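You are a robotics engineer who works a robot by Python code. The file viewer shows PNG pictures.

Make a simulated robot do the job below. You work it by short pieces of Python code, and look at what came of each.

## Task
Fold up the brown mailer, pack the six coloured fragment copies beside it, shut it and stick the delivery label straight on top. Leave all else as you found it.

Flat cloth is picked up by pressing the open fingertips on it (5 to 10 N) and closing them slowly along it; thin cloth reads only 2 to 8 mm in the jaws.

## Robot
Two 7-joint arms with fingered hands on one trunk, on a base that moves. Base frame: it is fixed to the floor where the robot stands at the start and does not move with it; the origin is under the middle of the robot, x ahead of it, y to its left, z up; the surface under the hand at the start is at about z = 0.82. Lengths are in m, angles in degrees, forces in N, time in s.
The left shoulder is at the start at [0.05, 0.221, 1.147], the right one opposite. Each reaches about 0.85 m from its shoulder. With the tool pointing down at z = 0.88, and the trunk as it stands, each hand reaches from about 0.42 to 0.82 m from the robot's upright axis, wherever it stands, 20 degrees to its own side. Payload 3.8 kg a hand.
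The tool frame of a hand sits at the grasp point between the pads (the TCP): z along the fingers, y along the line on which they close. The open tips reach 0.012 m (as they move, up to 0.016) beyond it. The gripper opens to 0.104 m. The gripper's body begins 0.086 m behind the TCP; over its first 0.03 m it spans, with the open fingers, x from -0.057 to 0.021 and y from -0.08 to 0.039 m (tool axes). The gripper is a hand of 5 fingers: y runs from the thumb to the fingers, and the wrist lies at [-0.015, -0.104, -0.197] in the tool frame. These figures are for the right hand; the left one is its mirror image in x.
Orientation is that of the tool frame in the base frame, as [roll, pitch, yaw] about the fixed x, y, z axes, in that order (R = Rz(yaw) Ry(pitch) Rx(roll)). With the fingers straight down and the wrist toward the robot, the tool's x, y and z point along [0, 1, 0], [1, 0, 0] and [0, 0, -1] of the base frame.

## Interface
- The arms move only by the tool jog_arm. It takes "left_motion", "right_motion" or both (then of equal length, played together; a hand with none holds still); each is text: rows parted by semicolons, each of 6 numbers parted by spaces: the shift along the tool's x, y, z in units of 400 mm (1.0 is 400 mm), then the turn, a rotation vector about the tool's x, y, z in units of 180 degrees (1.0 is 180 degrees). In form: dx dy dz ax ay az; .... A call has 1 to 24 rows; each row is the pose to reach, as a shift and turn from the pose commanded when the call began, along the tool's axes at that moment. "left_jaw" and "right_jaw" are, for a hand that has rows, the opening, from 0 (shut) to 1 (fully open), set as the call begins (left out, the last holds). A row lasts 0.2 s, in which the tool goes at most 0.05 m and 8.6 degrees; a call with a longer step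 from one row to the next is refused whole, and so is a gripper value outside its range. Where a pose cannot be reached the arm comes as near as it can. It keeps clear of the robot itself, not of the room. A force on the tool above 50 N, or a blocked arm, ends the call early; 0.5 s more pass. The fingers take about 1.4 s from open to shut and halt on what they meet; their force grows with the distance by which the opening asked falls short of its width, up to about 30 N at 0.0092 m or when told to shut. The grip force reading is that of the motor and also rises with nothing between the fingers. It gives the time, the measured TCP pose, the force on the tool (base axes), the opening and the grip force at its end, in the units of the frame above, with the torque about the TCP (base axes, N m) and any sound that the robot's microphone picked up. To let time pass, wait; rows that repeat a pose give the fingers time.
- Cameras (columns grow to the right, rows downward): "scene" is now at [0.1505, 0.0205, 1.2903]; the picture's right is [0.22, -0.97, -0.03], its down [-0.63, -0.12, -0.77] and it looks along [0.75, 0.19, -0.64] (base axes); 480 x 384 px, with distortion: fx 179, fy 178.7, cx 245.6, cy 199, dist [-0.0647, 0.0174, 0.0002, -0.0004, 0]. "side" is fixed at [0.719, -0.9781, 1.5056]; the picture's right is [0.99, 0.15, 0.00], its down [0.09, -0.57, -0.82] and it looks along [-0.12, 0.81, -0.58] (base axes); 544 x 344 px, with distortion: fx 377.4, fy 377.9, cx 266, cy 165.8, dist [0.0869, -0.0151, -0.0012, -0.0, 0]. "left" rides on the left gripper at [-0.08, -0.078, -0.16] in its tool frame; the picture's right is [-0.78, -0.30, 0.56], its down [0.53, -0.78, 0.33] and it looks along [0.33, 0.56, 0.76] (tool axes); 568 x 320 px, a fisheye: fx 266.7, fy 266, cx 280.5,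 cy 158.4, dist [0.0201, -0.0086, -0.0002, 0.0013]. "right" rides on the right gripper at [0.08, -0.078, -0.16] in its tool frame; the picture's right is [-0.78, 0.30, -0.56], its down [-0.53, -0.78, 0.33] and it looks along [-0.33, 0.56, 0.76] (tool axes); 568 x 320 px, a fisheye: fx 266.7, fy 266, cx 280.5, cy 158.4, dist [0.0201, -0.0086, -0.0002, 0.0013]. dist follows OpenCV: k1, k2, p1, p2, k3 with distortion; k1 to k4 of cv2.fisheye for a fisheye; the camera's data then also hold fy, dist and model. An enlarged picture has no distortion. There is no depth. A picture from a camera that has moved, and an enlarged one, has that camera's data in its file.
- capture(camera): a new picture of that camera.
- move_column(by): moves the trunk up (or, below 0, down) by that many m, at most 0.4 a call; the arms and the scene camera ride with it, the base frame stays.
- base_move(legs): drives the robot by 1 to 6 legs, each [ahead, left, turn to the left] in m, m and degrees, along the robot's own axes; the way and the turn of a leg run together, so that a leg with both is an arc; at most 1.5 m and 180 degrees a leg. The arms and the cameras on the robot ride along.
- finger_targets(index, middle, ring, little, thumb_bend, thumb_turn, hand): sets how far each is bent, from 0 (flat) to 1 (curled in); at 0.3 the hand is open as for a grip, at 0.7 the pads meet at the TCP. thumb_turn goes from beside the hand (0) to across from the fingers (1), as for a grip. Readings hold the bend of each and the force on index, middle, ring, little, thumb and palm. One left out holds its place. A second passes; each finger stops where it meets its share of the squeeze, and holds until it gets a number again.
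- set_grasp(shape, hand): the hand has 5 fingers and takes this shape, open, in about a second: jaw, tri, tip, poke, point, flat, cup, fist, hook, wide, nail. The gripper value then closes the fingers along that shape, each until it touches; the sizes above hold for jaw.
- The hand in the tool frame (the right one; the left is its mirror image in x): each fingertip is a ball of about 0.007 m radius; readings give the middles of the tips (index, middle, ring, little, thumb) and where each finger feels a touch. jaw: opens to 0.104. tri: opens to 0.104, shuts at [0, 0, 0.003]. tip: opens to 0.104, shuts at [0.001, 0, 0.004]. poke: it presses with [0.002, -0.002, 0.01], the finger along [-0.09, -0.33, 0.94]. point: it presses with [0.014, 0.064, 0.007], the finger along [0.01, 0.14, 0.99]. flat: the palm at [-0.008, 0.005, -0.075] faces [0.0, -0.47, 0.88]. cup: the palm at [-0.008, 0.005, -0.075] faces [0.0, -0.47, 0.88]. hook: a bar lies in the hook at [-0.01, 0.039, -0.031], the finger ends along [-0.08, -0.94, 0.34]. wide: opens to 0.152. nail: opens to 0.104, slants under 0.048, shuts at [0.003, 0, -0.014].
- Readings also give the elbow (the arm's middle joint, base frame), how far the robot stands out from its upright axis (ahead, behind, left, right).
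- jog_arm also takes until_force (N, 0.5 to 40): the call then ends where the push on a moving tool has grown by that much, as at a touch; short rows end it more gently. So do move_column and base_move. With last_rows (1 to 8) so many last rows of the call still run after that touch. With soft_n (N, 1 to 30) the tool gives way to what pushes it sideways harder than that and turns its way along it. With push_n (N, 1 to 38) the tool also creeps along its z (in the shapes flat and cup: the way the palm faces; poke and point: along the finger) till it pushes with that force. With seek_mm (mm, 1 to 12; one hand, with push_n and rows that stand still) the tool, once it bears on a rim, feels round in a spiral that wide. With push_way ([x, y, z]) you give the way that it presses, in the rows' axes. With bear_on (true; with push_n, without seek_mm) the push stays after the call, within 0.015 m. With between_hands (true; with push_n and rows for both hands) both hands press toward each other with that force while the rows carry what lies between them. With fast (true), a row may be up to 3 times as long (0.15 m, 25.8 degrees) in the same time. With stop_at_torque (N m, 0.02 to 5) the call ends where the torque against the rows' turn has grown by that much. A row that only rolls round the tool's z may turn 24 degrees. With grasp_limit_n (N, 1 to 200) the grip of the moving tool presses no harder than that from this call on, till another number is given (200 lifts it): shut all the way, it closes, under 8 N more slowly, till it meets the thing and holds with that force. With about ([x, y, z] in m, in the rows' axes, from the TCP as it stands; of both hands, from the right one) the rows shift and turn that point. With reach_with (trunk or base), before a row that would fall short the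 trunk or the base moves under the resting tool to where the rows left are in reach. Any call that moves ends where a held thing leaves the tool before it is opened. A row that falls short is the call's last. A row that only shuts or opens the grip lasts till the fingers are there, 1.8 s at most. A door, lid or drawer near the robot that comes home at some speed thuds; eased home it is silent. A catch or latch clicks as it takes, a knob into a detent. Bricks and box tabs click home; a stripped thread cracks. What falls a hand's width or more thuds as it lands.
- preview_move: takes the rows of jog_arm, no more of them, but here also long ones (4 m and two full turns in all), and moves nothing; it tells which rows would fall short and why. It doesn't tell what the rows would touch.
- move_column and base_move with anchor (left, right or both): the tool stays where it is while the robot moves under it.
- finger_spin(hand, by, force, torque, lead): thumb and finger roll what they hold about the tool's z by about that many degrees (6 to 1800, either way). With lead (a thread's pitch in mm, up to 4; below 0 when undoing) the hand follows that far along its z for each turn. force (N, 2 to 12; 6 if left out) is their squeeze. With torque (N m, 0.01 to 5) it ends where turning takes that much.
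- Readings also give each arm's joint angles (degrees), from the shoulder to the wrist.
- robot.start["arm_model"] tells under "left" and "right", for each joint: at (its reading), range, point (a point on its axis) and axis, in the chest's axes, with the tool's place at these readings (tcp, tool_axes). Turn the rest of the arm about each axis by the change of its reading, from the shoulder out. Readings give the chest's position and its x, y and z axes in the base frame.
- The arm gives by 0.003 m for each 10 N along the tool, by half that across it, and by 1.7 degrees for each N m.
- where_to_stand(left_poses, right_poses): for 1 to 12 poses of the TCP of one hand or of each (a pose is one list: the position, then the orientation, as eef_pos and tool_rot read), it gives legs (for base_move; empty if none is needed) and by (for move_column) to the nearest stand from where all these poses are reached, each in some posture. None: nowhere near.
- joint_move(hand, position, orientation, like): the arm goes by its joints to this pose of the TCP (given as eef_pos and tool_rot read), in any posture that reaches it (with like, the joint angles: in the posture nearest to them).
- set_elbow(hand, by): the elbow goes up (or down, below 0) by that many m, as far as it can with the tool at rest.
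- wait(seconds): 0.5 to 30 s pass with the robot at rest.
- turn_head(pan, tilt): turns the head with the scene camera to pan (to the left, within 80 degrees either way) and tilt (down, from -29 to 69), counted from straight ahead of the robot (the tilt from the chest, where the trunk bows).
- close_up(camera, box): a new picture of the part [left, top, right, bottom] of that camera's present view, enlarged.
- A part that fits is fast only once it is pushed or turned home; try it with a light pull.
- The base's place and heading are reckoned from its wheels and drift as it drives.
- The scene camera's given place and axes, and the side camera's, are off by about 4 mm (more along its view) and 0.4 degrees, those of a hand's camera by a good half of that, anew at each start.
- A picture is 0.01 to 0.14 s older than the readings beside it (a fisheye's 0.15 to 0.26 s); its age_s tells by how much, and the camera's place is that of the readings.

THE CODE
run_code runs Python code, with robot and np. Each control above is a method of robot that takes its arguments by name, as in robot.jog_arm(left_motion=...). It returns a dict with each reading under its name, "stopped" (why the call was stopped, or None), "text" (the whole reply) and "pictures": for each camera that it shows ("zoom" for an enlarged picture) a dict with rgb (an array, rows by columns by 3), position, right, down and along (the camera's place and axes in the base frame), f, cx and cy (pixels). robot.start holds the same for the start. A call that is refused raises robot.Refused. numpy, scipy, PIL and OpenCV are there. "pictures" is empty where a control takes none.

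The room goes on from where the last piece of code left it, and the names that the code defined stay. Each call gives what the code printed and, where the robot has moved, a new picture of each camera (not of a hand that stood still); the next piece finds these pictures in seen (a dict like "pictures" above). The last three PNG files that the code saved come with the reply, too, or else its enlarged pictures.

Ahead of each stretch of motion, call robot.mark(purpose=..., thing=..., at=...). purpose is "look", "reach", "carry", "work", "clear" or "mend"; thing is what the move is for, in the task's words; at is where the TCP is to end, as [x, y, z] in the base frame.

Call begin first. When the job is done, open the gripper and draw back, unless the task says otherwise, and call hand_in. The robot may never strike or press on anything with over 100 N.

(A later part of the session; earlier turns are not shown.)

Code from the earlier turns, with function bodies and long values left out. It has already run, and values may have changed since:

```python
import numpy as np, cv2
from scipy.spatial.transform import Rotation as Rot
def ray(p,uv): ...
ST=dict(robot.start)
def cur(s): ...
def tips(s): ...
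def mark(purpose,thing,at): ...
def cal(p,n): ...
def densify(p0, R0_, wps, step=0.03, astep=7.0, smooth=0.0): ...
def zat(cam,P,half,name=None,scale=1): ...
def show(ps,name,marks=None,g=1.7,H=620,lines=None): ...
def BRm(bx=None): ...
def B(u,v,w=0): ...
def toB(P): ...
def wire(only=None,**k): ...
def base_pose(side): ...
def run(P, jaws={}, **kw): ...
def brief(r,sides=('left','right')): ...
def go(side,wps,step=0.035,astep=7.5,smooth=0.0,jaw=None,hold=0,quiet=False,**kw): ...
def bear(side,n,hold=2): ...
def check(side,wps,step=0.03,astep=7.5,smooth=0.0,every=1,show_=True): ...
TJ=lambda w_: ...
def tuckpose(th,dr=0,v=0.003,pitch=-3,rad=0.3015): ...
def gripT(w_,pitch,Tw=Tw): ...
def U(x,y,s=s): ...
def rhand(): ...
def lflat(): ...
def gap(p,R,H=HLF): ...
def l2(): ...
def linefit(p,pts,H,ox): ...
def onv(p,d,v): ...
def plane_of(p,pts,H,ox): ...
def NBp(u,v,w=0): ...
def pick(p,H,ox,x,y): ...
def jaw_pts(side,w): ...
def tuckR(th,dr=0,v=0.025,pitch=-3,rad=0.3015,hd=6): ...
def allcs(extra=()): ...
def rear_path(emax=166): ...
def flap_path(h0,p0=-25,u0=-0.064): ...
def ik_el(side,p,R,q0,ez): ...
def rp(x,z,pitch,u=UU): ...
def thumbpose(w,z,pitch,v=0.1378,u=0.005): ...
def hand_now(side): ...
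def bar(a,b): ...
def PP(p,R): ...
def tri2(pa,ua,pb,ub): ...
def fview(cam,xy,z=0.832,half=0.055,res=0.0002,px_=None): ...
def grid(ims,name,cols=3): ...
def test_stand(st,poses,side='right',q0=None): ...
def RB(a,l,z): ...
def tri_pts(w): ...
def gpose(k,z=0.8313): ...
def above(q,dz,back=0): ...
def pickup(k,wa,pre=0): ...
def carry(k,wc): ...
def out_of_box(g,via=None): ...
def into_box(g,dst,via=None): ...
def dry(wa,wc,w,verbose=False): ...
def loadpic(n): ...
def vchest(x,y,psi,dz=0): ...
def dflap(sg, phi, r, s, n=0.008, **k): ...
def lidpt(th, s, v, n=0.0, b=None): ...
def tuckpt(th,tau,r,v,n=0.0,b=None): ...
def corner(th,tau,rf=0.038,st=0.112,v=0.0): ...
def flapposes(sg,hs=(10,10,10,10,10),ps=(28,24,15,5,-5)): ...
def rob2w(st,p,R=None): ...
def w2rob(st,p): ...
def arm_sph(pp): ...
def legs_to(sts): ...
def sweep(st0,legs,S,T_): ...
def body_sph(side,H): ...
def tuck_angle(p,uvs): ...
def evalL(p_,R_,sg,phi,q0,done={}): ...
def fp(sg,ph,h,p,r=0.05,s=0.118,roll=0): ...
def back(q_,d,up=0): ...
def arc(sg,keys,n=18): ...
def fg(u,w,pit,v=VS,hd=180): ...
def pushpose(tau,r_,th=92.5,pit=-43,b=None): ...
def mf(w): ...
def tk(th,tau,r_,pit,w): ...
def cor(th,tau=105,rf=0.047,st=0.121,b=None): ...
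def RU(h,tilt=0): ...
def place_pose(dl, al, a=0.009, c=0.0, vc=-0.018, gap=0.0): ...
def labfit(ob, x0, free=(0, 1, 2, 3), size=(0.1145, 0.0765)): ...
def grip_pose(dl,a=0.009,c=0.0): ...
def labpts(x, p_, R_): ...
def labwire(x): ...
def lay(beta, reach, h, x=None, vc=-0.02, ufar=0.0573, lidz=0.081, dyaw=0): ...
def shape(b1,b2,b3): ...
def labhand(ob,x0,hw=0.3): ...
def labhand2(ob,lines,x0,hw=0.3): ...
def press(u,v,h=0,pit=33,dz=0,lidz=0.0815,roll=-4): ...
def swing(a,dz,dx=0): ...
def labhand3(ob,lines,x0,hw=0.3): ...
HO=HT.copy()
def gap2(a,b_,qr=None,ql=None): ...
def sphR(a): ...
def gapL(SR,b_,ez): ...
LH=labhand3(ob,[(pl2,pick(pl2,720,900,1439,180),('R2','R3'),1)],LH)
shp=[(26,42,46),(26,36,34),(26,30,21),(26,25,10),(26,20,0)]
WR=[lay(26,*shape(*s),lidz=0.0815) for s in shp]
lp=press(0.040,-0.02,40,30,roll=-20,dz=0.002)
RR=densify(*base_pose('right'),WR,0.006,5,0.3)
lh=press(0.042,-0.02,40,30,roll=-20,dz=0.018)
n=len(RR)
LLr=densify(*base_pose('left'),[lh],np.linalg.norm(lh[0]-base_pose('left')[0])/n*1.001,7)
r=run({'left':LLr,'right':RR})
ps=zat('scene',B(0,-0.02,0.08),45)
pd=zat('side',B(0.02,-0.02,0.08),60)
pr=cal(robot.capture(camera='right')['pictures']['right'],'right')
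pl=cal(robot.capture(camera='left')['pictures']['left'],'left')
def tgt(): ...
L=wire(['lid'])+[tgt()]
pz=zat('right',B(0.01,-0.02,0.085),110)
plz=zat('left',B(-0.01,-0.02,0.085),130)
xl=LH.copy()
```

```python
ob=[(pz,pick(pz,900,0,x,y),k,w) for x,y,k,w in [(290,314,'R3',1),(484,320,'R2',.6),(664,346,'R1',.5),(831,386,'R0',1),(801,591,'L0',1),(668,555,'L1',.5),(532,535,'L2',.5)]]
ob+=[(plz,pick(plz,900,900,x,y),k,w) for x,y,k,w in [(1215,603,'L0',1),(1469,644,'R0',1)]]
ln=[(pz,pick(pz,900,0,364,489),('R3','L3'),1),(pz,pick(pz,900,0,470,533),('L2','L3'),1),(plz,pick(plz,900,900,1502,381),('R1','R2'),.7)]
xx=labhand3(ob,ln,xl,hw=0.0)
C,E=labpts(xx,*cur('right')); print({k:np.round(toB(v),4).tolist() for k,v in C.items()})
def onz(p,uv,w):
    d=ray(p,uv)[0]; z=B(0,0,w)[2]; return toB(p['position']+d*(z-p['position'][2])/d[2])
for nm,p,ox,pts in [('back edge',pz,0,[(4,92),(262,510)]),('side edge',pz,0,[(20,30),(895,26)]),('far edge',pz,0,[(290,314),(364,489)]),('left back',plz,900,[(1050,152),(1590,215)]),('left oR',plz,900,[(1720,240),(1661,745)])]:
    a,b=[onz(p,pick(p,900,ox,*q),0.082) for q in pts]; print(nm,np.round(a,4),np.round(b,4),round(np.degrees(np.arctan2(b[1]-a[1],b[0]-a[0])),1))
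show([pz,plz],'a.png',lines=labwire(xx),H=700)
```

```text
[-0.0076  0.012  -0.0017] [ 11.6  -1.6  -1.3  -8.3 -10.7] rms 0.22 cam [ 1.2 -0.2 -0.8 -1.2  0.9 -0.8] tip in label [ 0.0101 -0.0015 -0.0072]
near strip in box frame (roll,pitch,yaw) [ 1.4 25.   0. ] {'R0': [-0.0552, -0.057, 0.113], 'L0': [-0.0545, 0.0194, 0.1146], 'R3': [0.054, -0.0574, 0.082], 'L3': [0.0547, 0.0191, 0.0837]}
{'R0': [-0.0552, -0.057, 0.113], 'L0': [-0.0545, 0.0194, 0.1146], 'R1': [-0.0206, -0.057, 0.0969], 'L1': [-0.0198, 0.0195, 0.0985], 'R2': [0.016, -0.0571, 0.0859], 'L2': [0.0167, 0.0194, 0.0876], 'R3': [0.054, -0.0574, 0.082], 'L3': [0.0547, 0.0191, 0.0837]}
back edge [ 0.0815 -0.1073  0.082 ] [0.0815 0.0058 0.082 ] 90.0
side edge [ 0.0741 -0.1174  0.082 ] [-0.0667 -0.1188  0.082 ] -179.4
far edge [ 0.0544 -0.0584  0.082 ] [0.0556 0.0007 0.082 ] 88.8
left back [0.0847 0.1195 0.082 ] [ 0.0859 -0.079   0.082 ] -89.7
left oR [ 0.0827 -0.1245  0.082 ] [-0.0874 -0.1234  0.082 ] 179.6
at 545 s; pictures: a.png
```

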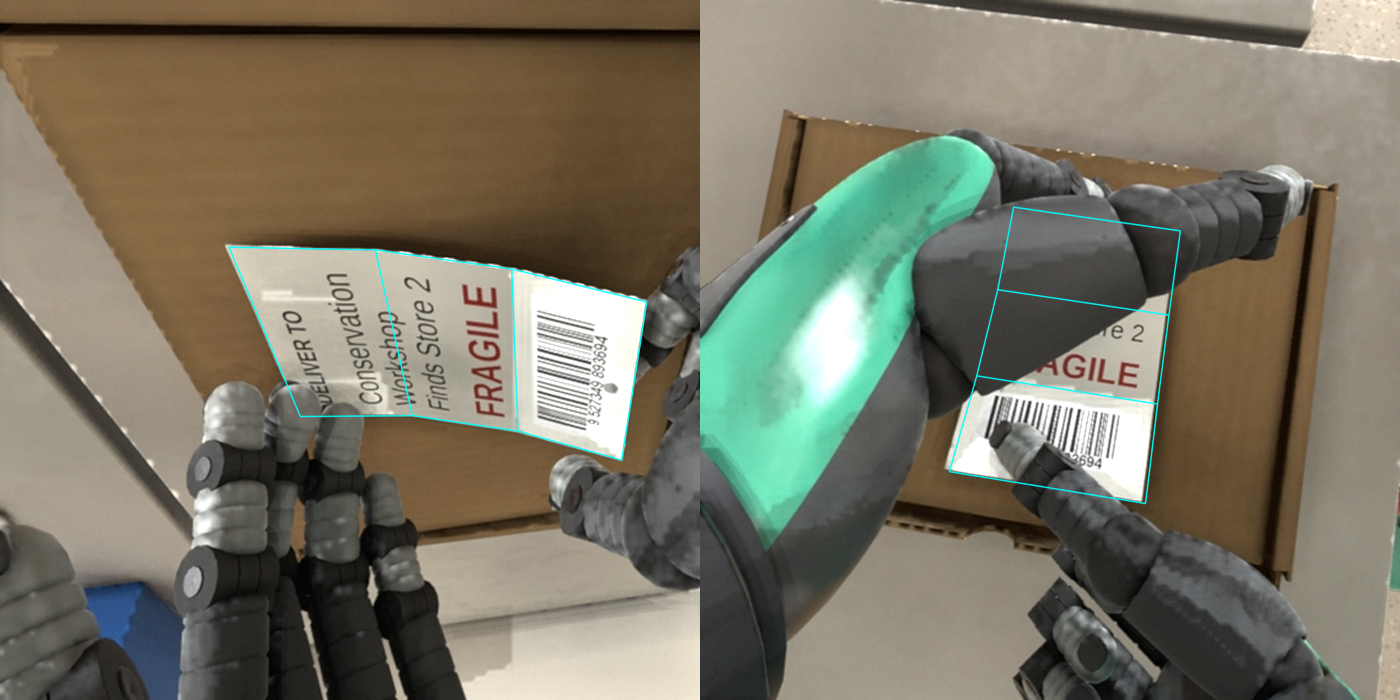

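```python
LH=xx.copy()
lp=press(0.043,-0.027,40,30,roll=-20,dz=0.006)
p_,R_=base_pose('right'); rp=(p_+BRm().apply([0.001,0,-0.003]),R_)
mark('work','delivery label',lp[0])
LLr=densify(*base_pose('left'),[lp],0.006,7); RR=densify(p_,R_,[rp],0.0032/len(LLr)*1.02,7)
r=run({'left':LLr,'right':RR}); brief(r)
print(np.round([toB(t) for t in tips('left')],4))
r=bear('left',14,hold=5); brief(r,('right',))
print(np.round([toB(t) for t in tips('left')],4))
pz=zat('right',B(0.01,-0.02,0.085),110); plz=zat('left',B(-0.01,-0.02,0.085),130)
show([pz,plz],'a.png',lines=wire(['lid'])+[tgt()],H=900)
```

```text
t 545.9 stopped None
  left [0.5021, -0.623, 0.9516] [-150.1, 20.0, 37.5] F [0.5, 0.6, -0.2] w 0.0688 g 0.1 ff [0.1, 0.0, 0.0, 0.1, 0.0, 0.0] q [108, 18, -103, 71, 121, -73, 9]
  right [0.5424, -0.5786, 0.9408] [-113.6, 16.4, -127.6] F [-0.3, 0.1, 0.0] w 0.0231 g 0.0 ff [0.9, 0.1, 0.0, 0.0, 0.0, 0.0] q [92, 14, -89, 102, 50, -88, -63]
  > right_touch: [[0.0013, 0.0116, 0.0031], -, -, -, -]
[[ 0.0527 -0.0388  0.1018]
 [ 0.0431 -0.0264  0.0948]
 [ 0.0337 -0.0117  0.0904]
 [ 0.0261  0.0101  0.1039]
 [ 0.0531 -0.0897  0.1673]]
t 547.6 stopped None
  left [0.5028, -0.623, 0.9463] [-151.7, 19.5, 36.6] F [-1.8, 0.2, 16.1] w 0.0688 g 7.6 ff [0.2, 0.1, 15.8, 0.1, 0.2, 0.0] q [107, 18, -102, 72, 119, -72, 8]
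  > left_mean force: [0.28, 0.31, 11.08]
  > left_still pressing with: 14
  > left_touch: [-, -, [0.0322, 0.0613, 0.0071], -, -]
  > right_mean force: [0.32, -0.07, -0.03]
  > right_touch: [[-0.0002, 0.0109, 0.0035], -, -, -, -]
   err mm [ 0.7  0.  -5.3] rows 6
t 547.6 stopped None
  right [0.5407, -0.5779, 0.9409] [-113.4, 16.4, -127.5] F [0.4, 0.4, 0.8] w 0.0224 g 0.1 ff [0.6, 0.0, 0.0, 0.0, 0.0, 0.0] q [92, 14, -89, 102, 50, -88, -63]
  > left_mean force: [0.28, 0.31, 11.08]
  > left_still pressing with: 14
  > left_touch: [-, -, [0.0322, 0.0613, 0.0071], -, -]
  > right_mean force: [0.32, -0.07, -0.03]
  > right_touch: [[-0.0002, 0.0109, 0.0035], -, -, -, -]
[[ 0.0532 -0.0378  0.0977]
 [ 0.0437 -0.0251  0.0908]
 [ 0.0319 -0.0117  0.0882]
 [ 0.0256  0.0101  0.101 ]
 [ 0.0523 -0.0902  0.162 ]]
at 548 s; pictures: scene, left, side, a.png
```

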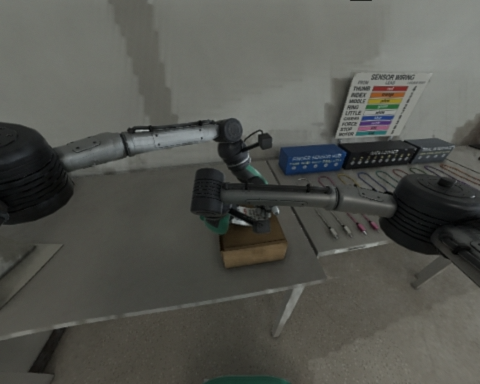

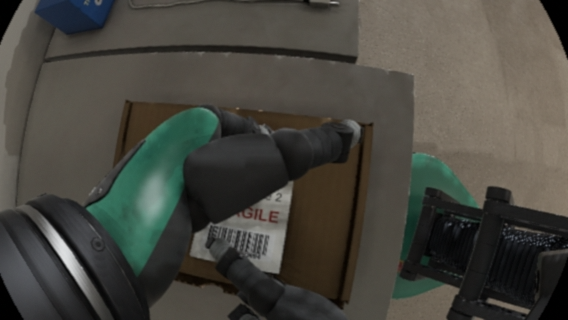

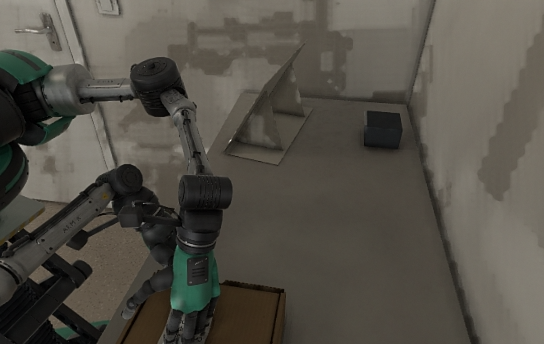

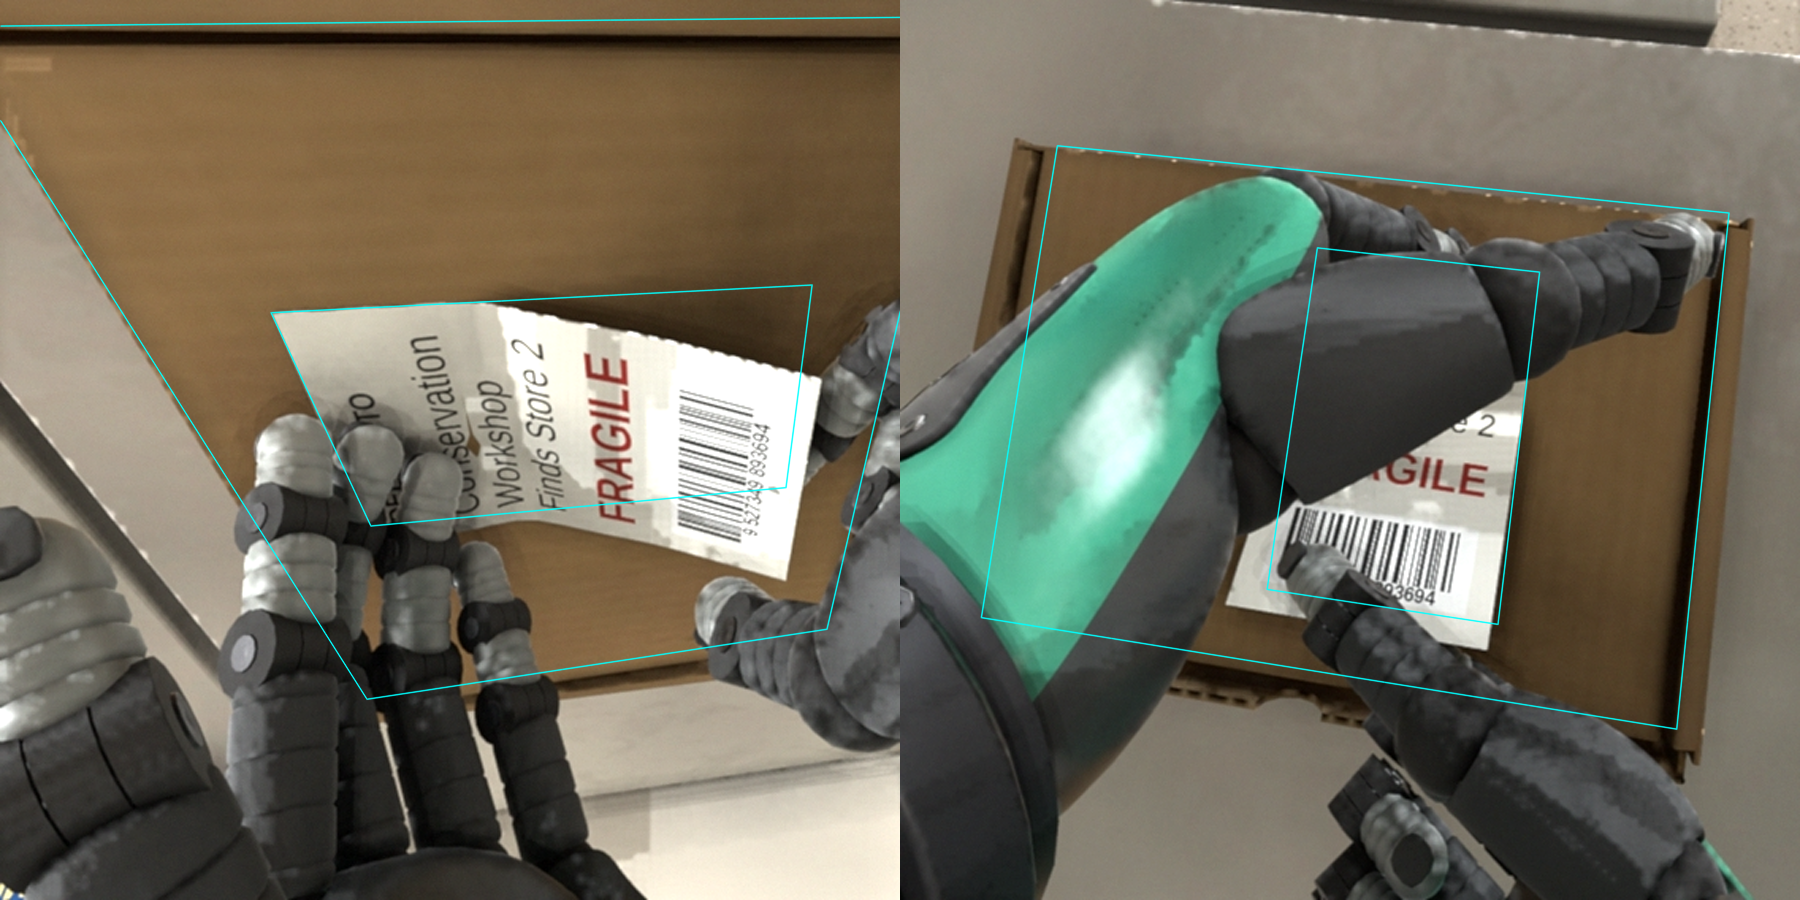

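```python
p_,R_=base_pose('right'); rp=(p_+BRm().apply([-0.028,0,0.002]),R_)
mark('clear','delivery label',rp[0])
r=go('right',[rp],step=0.004,until_force=4); brief(r,('left',))
pz=zat('right',B(0.0,-0.02,0.085),110); plz=zat('left',B(-0.01,-0.02,0.085),130)
show([pz,plz],'a.png',lines=wire(['lid'])+[tgt()],H=900)
```

```text
t 548.6 stopped stopped in row 3 (right hand): the force on the tool changed by as much as was asked; the commanded pose now lies on the row's line, as far along as the tool got
  right [0.542, -0.5772, 0.9417] [-113.4, 16.4, -127.5] F [-0.3, 0.8, 0.3] w 0.0222 g 0.0 ff [0.0, 0.1, 0.0, 0.0, 0.1, 0.1] q [92, 14, -89, 101, 50, -88, -63]
  > left_still pressing with: 14
  > left_touch: [-, -, [0.0312, 0.0641, 0.0057], -, -]
   err mm [  0.1 -27.3  -1.2] rows 8
t 548.6 stopped stopped in row 3 (right hand): the force on the tool changed by as much as was asked; the commanded pose now lies on the row's line, as far along as the tool got
  left [0.5026, -0.6234, 0.9487] [-151.1, 19.3, 36.8] F [-2.3, 1.8, 13.5] w 0.0688 g 7.0 ff [0.0, 0.1, 13.8, 0.0, 0.0, 0.0] q [107, 18, -103, 72, 119, -72, 9]
  > left_still pressing with: 14
  > left_touch: [-, -, [0.0312, 0.0641, 0.0057], -, -]
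at 549 s; pictures: scene, side, a.png
```

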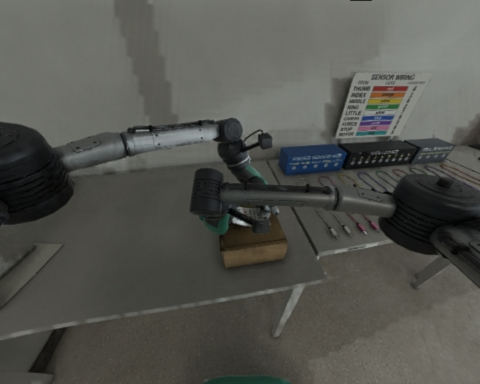

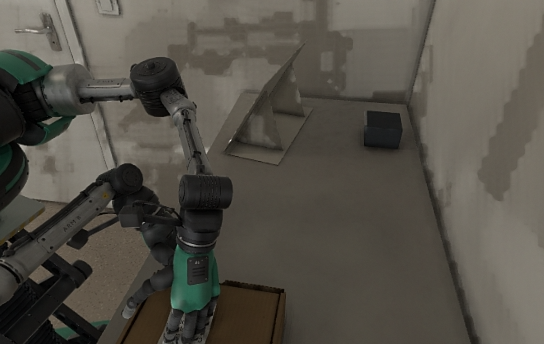

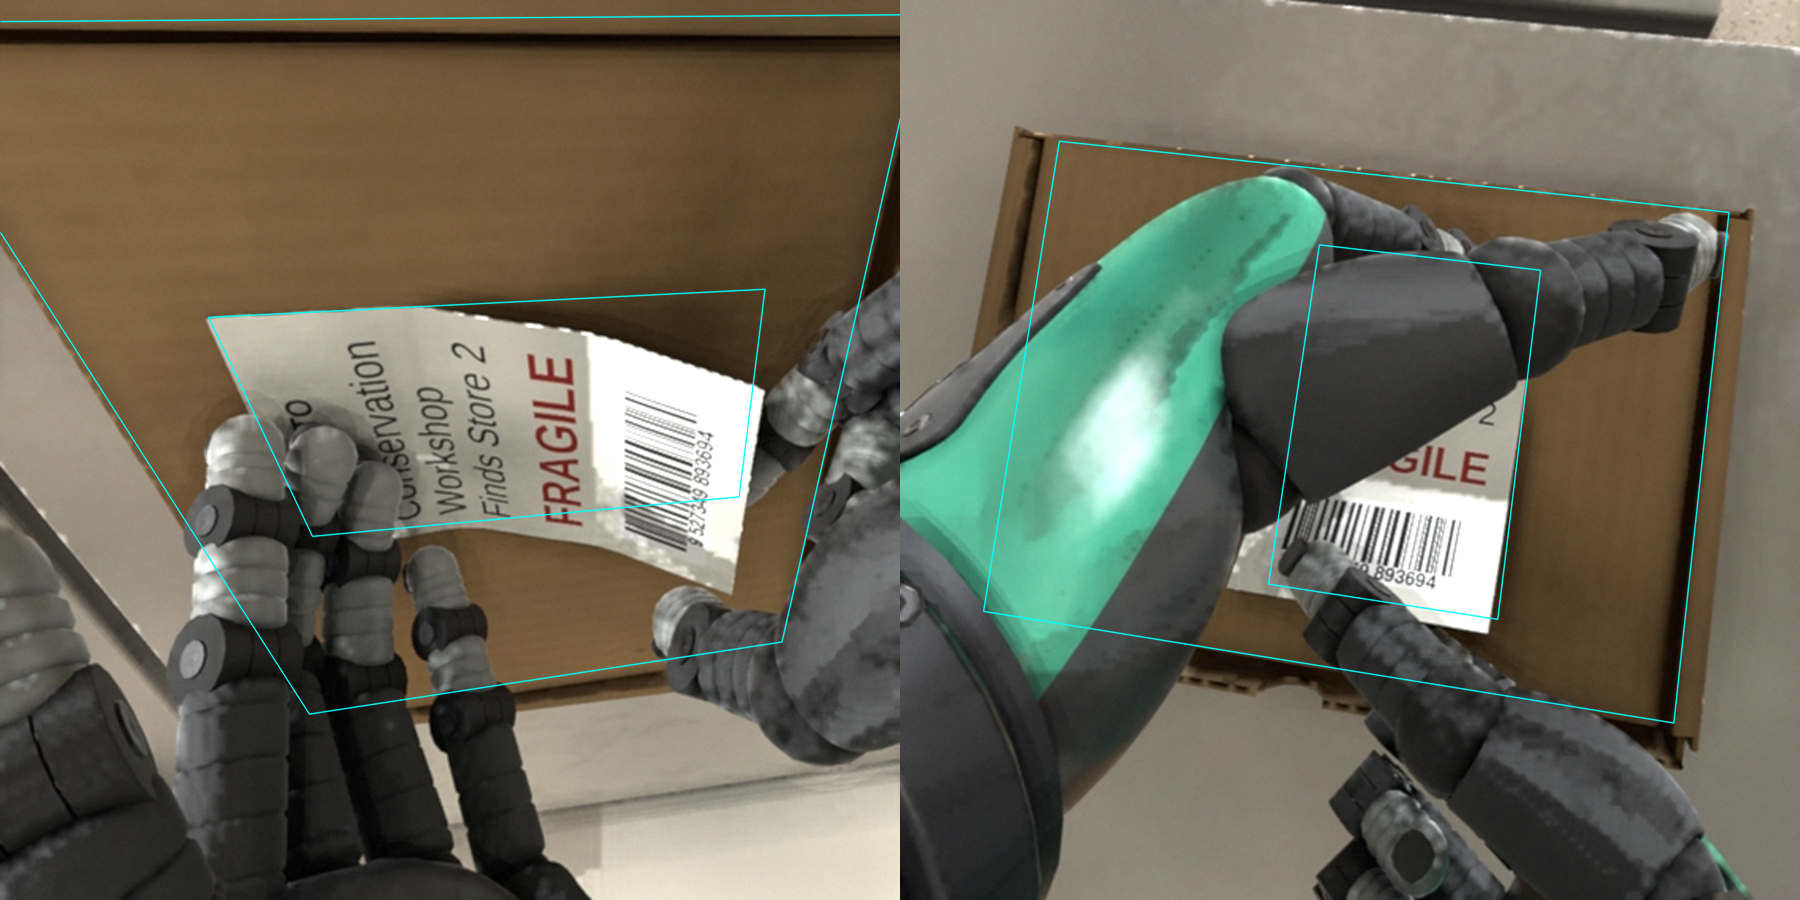

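```python
p_,R_=base_pose('right'); rp=(p_+BRm().apply([-0.030,0,0.001]),R_)
mark('clear','delivery label',rp[0])
r=go('right',[rp],step=0.005,until_force=4); brief(r,('left',))
pz=zat('right',B(0.0,-0.02,0.085),110); plz=zat('left',B(-0.01,-0.02,0.085),130)
show([pz,plz],'a.png',lines=wire(['lid'])+[tgt()],H=900)
```

```text
t 551.3 stopped None
  right [0.544, -0.5458, 0.9424] [-113.4, 16.4, -127.4] F [0.0, 0.9, 0.9] w 0.0222 g 0.1 ff [0.1, 0.1, 0.0, 0.0, 0.0, 0.1] q [92, 8, -89, 97, 50, -89, -62]
  > left_still pressing with: 14
  > left_touch: [-, -, [0.0302, 0.0636, 0.0069], -, -]
   err mm [ 0.7  1.4 -0.3] rows 7
t 551.3 stopped None
  left [0.5031, -0.6237, 0.947] [-151.3, 19.5, 36.7] F [0.1, 1.3, 14.2] w 0.0688 g 6.5 ff [0.1, 0.0, 13.7, 0.1, 0.1, 0.0] q [107, 18, -102, 72, 119, -72, 8]
  > left_still pressing with: 14
  > left_touch: [-, -, [0.0302, 0.0636, 0.0069], -, -]
at 551 s; pictures: scene, right, side, a.png
```

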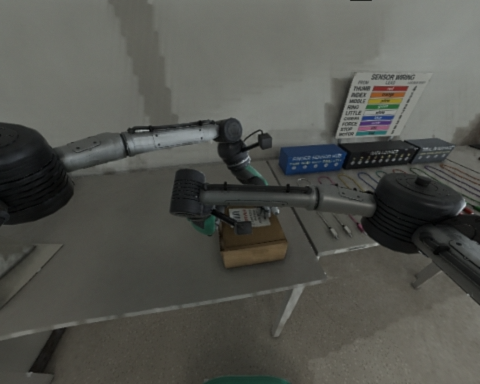

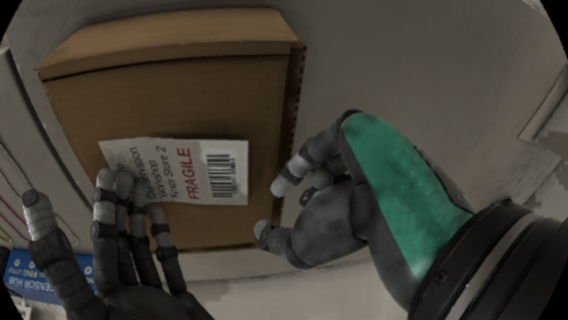

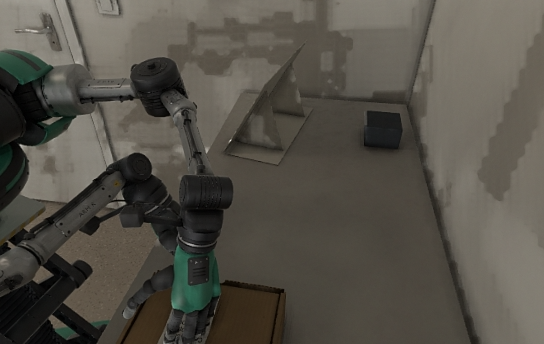

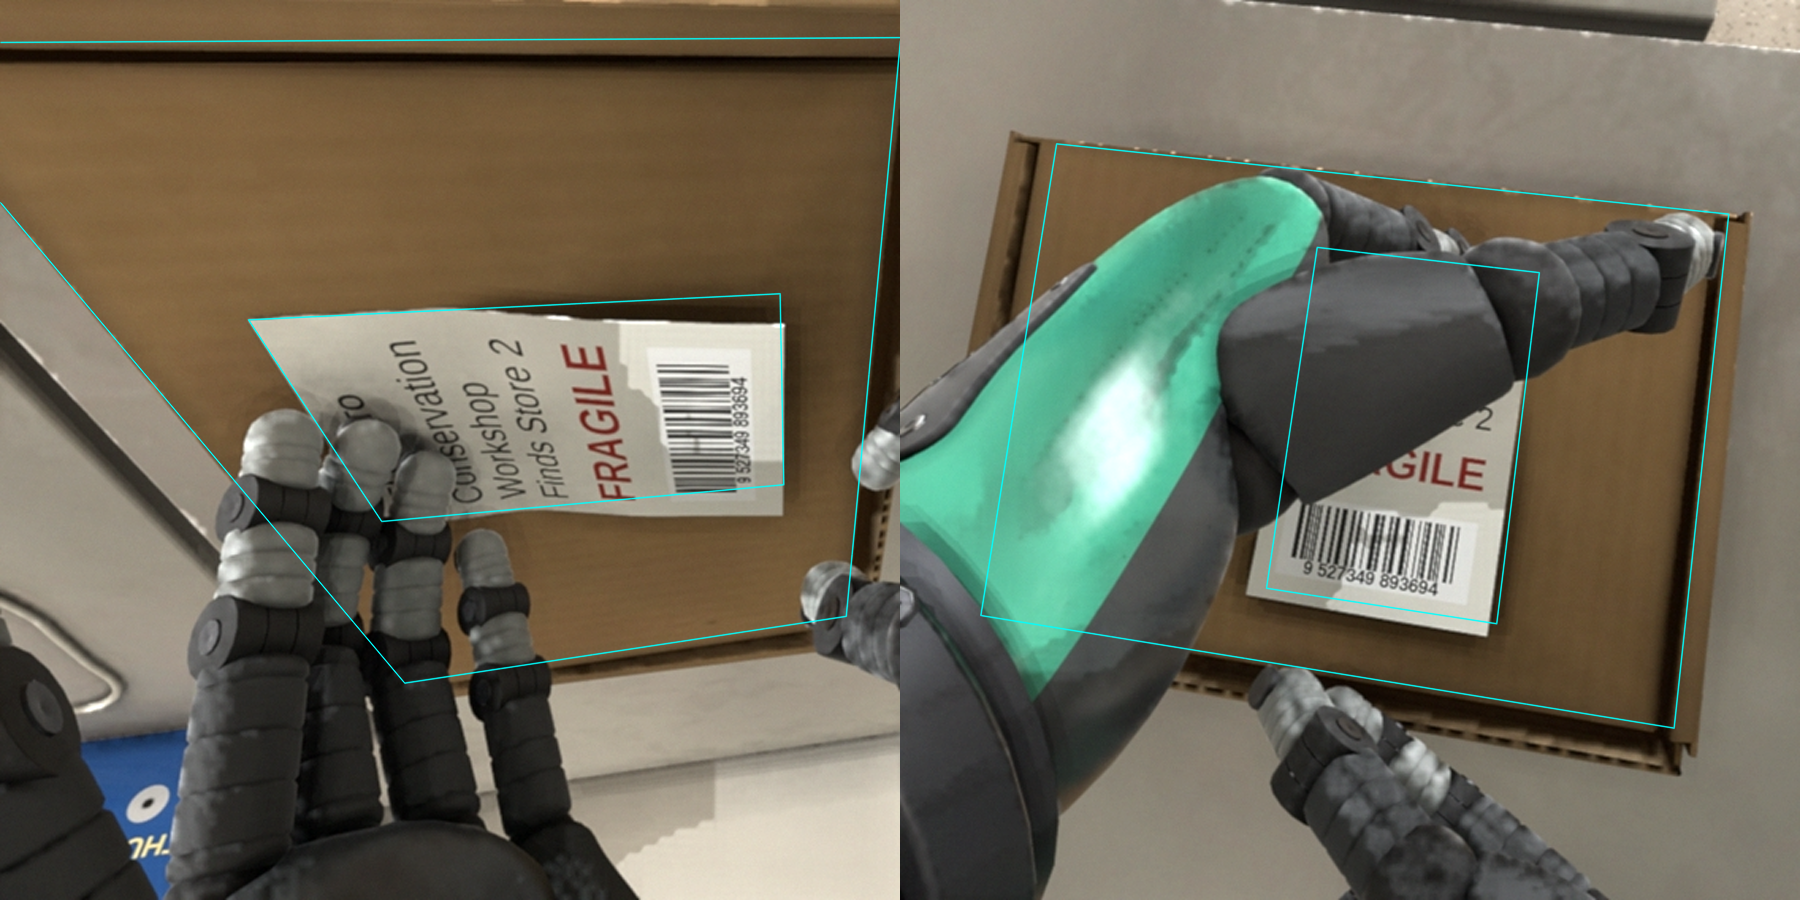

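```python
p_,R_=base_pose('right'); W0=p_+R_@np.array([-0.015,-0.104,-0.197]); print('wrist',W0,'elbows',ST['right_elbow'],ST['left_elbow'])
print([j['range'] for j in robot.start['arm_model']['right']['joints']] if 'joints' in robot.start['arm_model']['right'] else robot.start['arm_model']['right'])
print(robot.start['right_joint angles'],robot.start['right_eef_pos'],robot.start['right_tool_rot'])
lp1=press(0.011,-0.033,40,30,roll=-20,dz=0.004); lp2=press(-0.028,-0.033,40,30,roll=-20,dz=0.002)
def sw(a,d): 
    Rz=Rot.from_euler('z',a,degrees=True).as_matrix(); return (W0+Rz@(p_-W0)+np.array(d),Rz@R_)
for a,d in [(0,(-0.15,0,0.04)),(15,(-0.13,0,0.04)),(30,(-0.12,-0.02,0.04)),(30,(-0.12,-0.08,0.04)),(45,(-0.12,-0.12,0.05))]:
    w=sw(a,d); print(a,d,np.round(w[0],3),gap2(w,cur('left')),gap2(w,lp1),gap2(w,lp2)); o=check('right',[w],step=0.035)
    print('   ',np.round(o[-1][0]))
show([pz],'a.png',H=200)
```

```text
wrist [ 0.4121 -0.4886  1.1133] elbows [0.3062, -0.8019, 1.1097] [0.4085, -0.2924, 1.1851]
{'at': [90.46, 41.39, -56.59, 117.68, -118.68, 104.38, -117.17], 'range': [[-66.0, 170.0], [-23.0, 147.0], [-147.0, 147.0], [2.0, 144.0], [-164.0, 164.0], [-115.0, 115.0], [-172.0, 172.0]], 'point': [[0.0397, -0.1521, 0.0002], [0.0397, -0.2212, 0.0002], [0.1054, -0.2791, 0.0008], [0.2749, -0.3957, 0.0184], [0.3164, -0.314, 0.0775], [0.3468, -0.1218, 0.1865], [0.3857, -0.1218, 0.1477]], 'axis': [[0.0, -1.0, -0.0001], [0.0082, 0.0001, -1.0], [0.7502, -0.6612, 0.0061], [-0.3709, -0.4132, 0.8317], [0.1362, 0.8617, 0.4888], [-0.6279, 0.4567, -0.6302], [0.7085, 0.0001, -0.7057]], 'slides': [False, False, False, False, False, False, False], 'tcp': [0.478, -0.1068, 0.006], 'tool_axes': [[0.0, 1.0, 0.0001], [0.99, 0.0, 0.1411], [0.1411, 0.0001, -0.99]]}
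[90.5, 41.4, -56.6, 117.7, -118.7, 104.4, -117.2] [0.4869, -0.1069, 1.0901] [-180.0, 0.0, 89.9]
0 (-0.15, 0, 0.04) [ 0.394 -0.546  0.982] (0.087, 24, 9, np.float64(0.0)) (0.081, 14, 1, np.float64(0.0)) (0.063, 14, 1, np.float64(0.0))
right 5 rows; max err 0.0 0.0 qmin [  92.   10.  -88.  104.   51. -108.  -59.] qmax [ 93.  12. -85. 126.  56. -93. -43.]
  preview: every row is in reach | right fingertips at the last pose, as now bent (base frame): [[0.394, -0.541, 0.965], [0.361, -0.52, 1.007], [0.365, -0.506, 1.017], [0.366, -0.495, 1.023], [0.399, -0.557, 0.998]]
    [  93.   11.  -85.  126.   56. -108.  -43.]
15 (-0.13, 0, 0.04) [ 0.424 -0.51   0.982] (0.086, 26, 9, np.float64(0.0)) (0.085, 15, 1, np.float64(0.0)) (0.057, 15, 1, np.float64(0.0))
right 4 rows; max err 0.0 0.0 qmin [ 92.  10. -88. 104.  51. -97. -61.] qmax [ 94.  12. -86. 123.  55. -91. -58.]
  preview: every row is in reach | right fingertips at the last pose, as now bent (base frame): [[0.422, -0.505, 0.965], [0.385, -0.493, 1.007], [0.386, -0.478, 1.017], [0.384, -0.467, 1.023], [0.431, -0.519, 0.998]]
    [ 94.  12. -86. 123.  55. -97. -58.]
30 (-0.12, -0.02, 0.04) [ 0.435 -0.492  0.982] (0.106, 23, 8, np.float64(0.0)) (0.094, 15, 3, np.float64(0.0)) (0.064, 15, 1, np.float64(0.0))
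right 4 rows; max err 0.0 0.0 qmin [ 92.  11. -88. 105.  51. -89. -73.] qmax [ 94.  16. -85. 124.  56. -87. -64.]
  preview: every row is in reach | right fingertips at the last pose, as now bent (base frame): [[0.431, -0.488, 0.965], [0.393, -0.486, 1.007], [0.389, -0.472, 1.017], [0.384, -0.462, 1.023], [0.444, -0.5, 0.998]]
    [ 94.  16. -85. 124.  56. -87. -73.]
30 (-0.12, -0.08, 0.04) [ 0.435 -0.552  0.982] (0.073, 15, 1, np.float64(0.0)) (0.047, 15, 1, np.float64(0.0)) (0.021, 14, 1, np.float64(0.0))
right 4 rows; max err 0.0 0.0 qmin [ 92.  14. -88. 107.  51. -89. -78.] qmax [ 94.  29. -85. 131.  57. -84. -65.]
  preview: every row is in reach | right fingertips at the last pose, as now bent (base frame): [[0.431, -0.548, 0.965], [0.393, -0.546, 1.007], [0.389, -0.532, 1.017], [0.384, -0.522, 1.023], [0.444, -0.56, 0.998]]
    [ 94.  29. -85. 131.  57. -84. -78.]
45 (-0.12, -0.12, 0.05) [ 0.426 -0.556  0.992] (0.074, 15, 3, np.float64(0.0)) (0.048, 15, 1, np.float64(0.0)) (0.027, 14, 1, np.float64(0.0))
right 6 rows; max err 0.0 0.0 qmin [ 92.  14. -88. 105.  51. -88. -96.] qmax [ 94.  38. -82. 135.  65. -75. -66.]
  preview: every row is in reach | right fingertips at the last pose, as now bent (base frame): [[0.421, -0.553, 0.975], [0.383, -0.561, 1.017], [0.376, -0.548, 1.027], [0.369, -0.539, 1.033], [0.436, -0.561, 1.008]]
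    [ 94.  38. -82. 135.  65. -75. -96.]
at 551 s; pictures: scene, side, a.png
```

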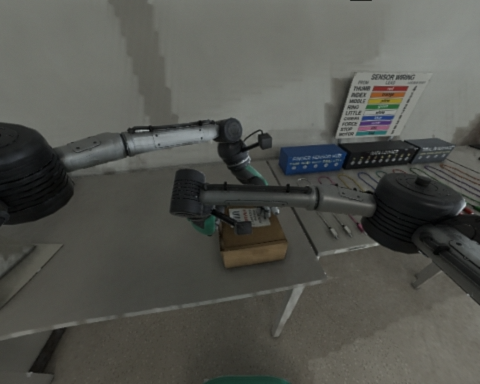

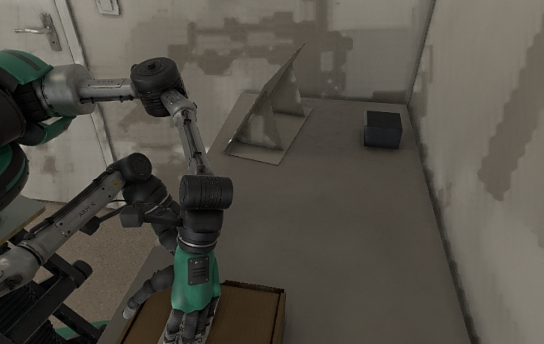

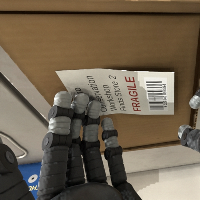

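```python
wr=sw(10,(-0.15,0.005,0.04))
RR=densify(*base_pose('right'),[sw(2,(-0.02,0.012,0.018)),wr],0.025,6,0.5)
up=press(0.041,-0.027,40,30,roll=-20,dz=0.019); ov=press(0.013,-0.033,40,30,roll=-20,dz=0.019); dn=press(0.011,-0.033,40,30,roll=-20,dz=0.009)
LLr=densify(*base_pose('left'),[up,ov,dn],0.009,7,0.5)
print(len(RR),len(LLr),[gap2(RR[min(i,len(RR)-1)],LLr[min(i,len(LLr)-1)])[0] for i in range(max(len(RR),len(LLr)))])
mark('work','delivery label',dn[0])
r=run({'left':LLr,'right':RR},{'right':0.8}); brief(r)
T=np.array([toB(t) for t in tips('left')]); print(np.round(T,4))
if not r['stopped'] and abs(T[2,0])<0.008:
    r=bear('left',12,hold=5); print(np.round([toB(t) for t in tips('left')],4))
pz=zat('right',B(0.0,-0.02,0.085),70); plz=zat('left',B(-0.01,-0.02,0.085),130); ps=zat('scene',B(0,-0.02,0.08),45)
show([pz,plz],'a.png',lines=wire(['lid'])+[tgt()],H=900)
```

```text
7 8 [0.02, 0.033, 0.053, 0.075, 0.088, 0.091, 0.095, 0.094]
t 554.0 stopped None
  left [0.4955, -0.5902, 0.9574] [-148.9, 20.3, 38.1] F [0.6, 0.6, 0.1] w 0.0688 g 0.1 ff [0.0, 0.0, 0.0, 0.0, 0.0, 0.0] q [108, 24, -102, 77, 120, -75, 9]
  right [0.4001, -0.5188, 0.9798] [-113.6, 16.5, -117.7] F [0.1, 0.4, -0.1] w 0.0836 g 0.1 ff [0.0, 0.0, 0.0, 0.1, 0.0, 0.1] q [95, 11, -87, 126, 56, -101, -50]
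[[ 0.0199 -0.0471  0.1067]
 [ 0.0101 -0.0348  0.0996]
 [ 0.0003 -0.0196  0.0961]
 [-0.0082  0.0006  0.1089]
 [ 0.0211 -0.0969  0.1731]]
t 555.7 stopped None
  left [0.4963, -0.5915, 0.9474] [-150.2, 20.0, 37.7] F [-3.2, 1.9, 13.4] w 0.0688 g 6.9 ff [0.1, 0.1, 14.0, 0.1, 0.0, 0.0] q [107, 24, -102, 78, 119, -73, 9]
  > left_mean force: [0.28, 0.6, 7.35]
  > left_still pressing with: 12
  > left_touch: [-, -, [0.0323, 0.0624, 0.0072], -, -]
  > right_mean force: [0.05, 0.21, 0.03]
   err mm [  0.8  -1.3 -10. ] rows 6
[[ 0.0215 -0.0457  0.0977]
 [ 0.0118 -0.0333  0.0906]
 [ 0.002  -0.0202  0.0886]
 [-0.0066  0.002   0.1003]
 [ 0.0219 -0.0967  0.1632]]
at 556 s; pictures: scene, right, left, side, a.png
```

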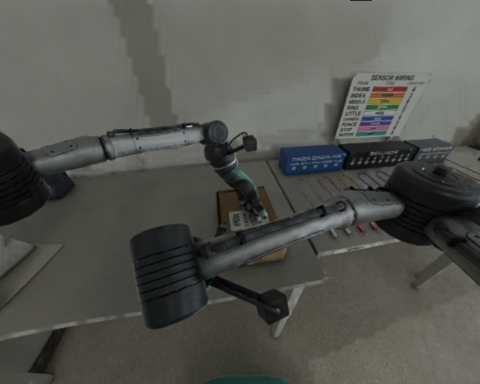

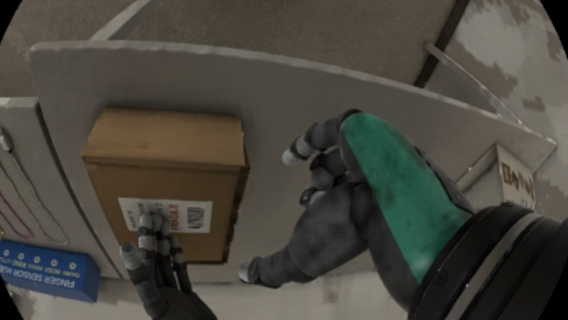

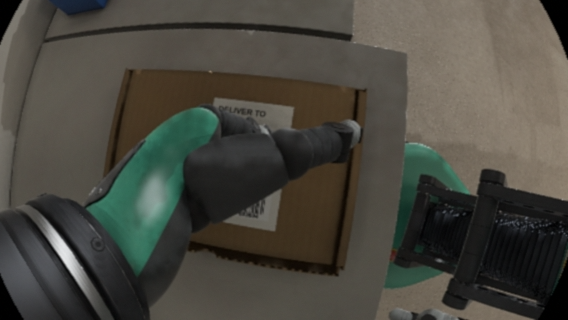

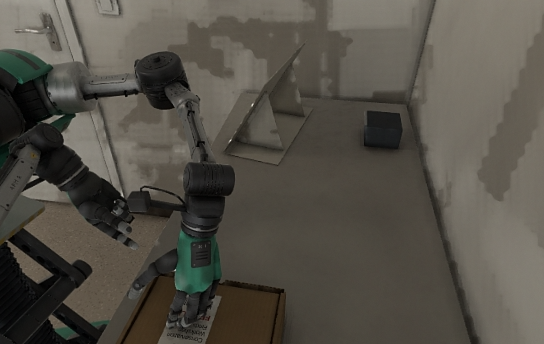

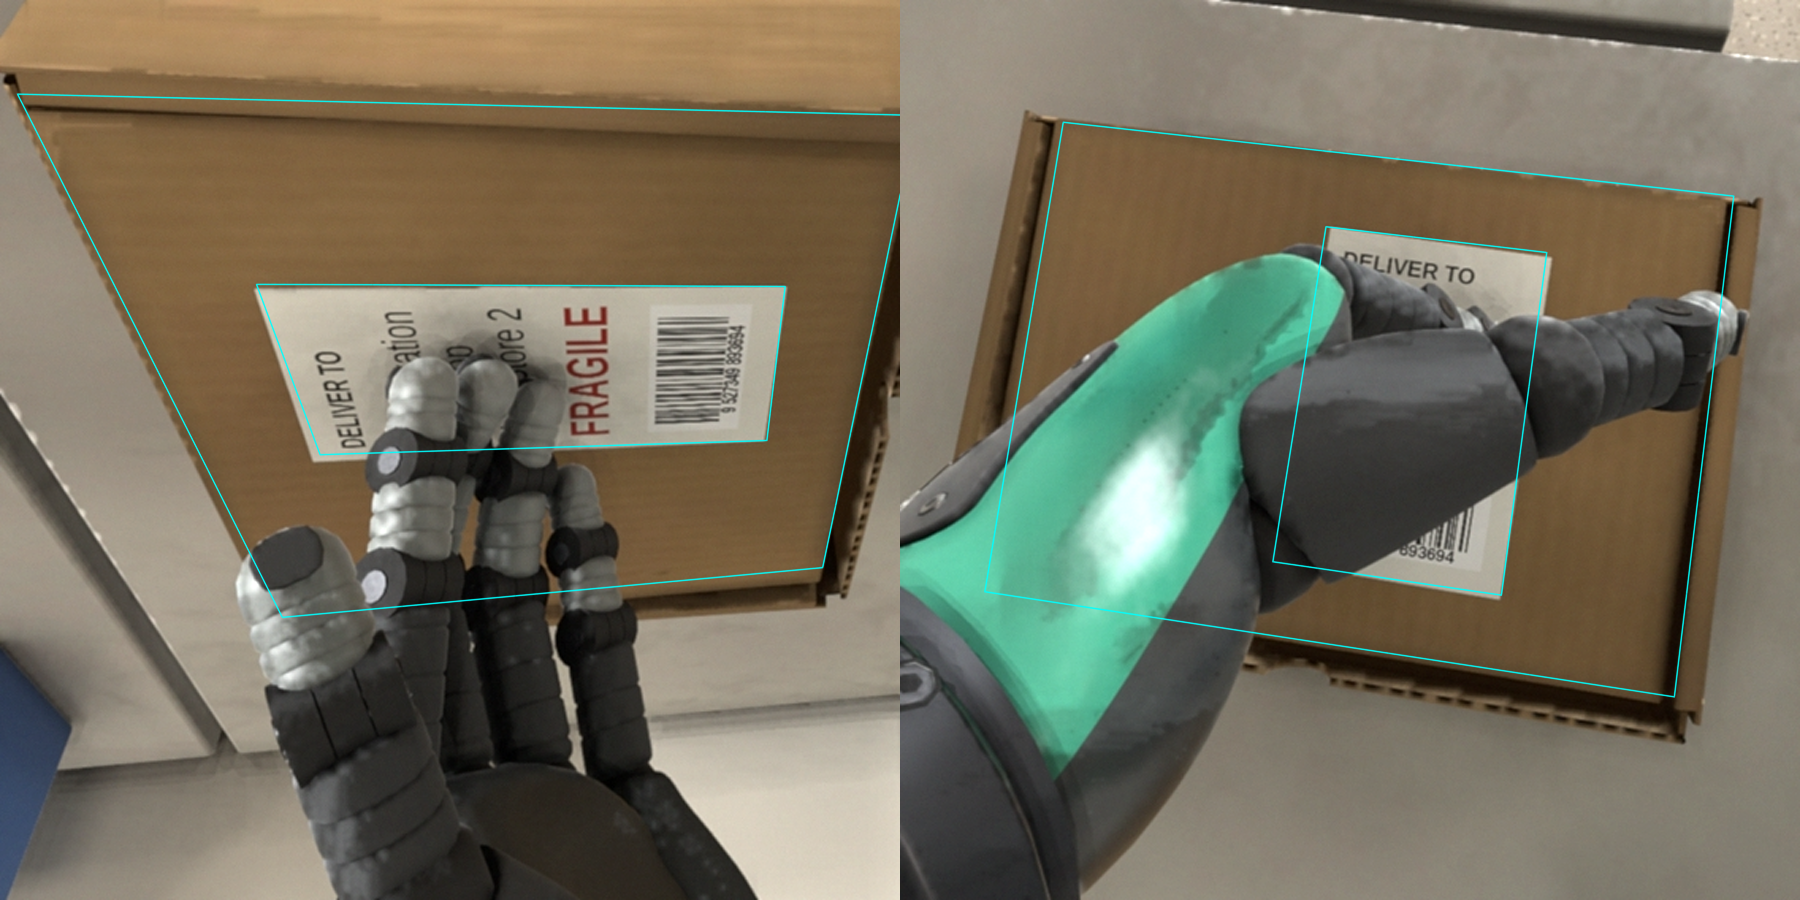

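```python
up=press(0.009,-0.033,40,30,roll=-20,dz=0.016); ov=press(-0.027,-0.033,40,30,roll=-20,dz=0.016); dn=press(-0.030,-0.033,40,30,roll=-20,dz=0.004)
mark('work','delivery label',dn[0])
r=go('left',[up,ov,dn],step=0.010,smooth=0.5)
T=np.array([toB(t) for t in tips('left')]); print(np.round(T,4))
if not r['stopped'] and abs(T[2,0]+0.039)<0.008:
    r=bear('left',12,hold=5); print(np.round([toB(t) for t in tips('left')],4))
pz=zat('right',B(0.0,-0.02,0.085),70); plz=zat('left',B(-0.01,-0.02,0.085),130)
show([pz,plz],'a.png',H=900)
```

```text
t 557.8 stopped None
  left [0.4974, -0.5478, 0.9532] [-148.4, 20.5, 38.3] F [0.4, -1.1, 0.5] w 0.0688 g 0.1 ff [0.0, 0.1, 0.0, 0.0, 0.1, 0.0] q [108, 31, -101, 82, 118, -76, 8]
   err mm [-1.2  2.4  3.3] rows 8
[[-0.0227 -0.0472  0.1022]
 [-0.0325 -0.035   0.095 ]
 [-0.0423 -0.0204  0.0914]
 [-0.0508  0.0006  0.104 ]
 [-0.0212 -0.0965  0.169 ]]
t 559.5 stopped None
  left [0.4976, -0.548, 0.9468] [-149.8, 19.9, 37.7] F [-3.1, 2.7, 14.1] w 0.0688 g 6.9 ff [0.0, 0.0, 14.7, 0.1, 0.1, 0.1] q [107, 32, -101, 83, 117, -74, 8]
  > left_mean force: [0.03, 0.83, 8.68]
  > left_still pressing with: 12
  > left_touch: [-, -, [0.032, 0.0625, 0.0072], -, -]
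  > right_mean force: [0.16, -0.09, 0.26]
   err mm [ 0.2 -0.2 -6.4] rows 6
[[-0.0222 -0.0464  0.0967]
 [-0.0319 -0.034   0.0897]
 [-0.0427 -0.0206  0.087 ]
 [-0.0502  0.0013  0.0994]
 [-0.0215 -0.0972  0.1624]]
at 560 s; pictures: scene, left, side, a.png
```

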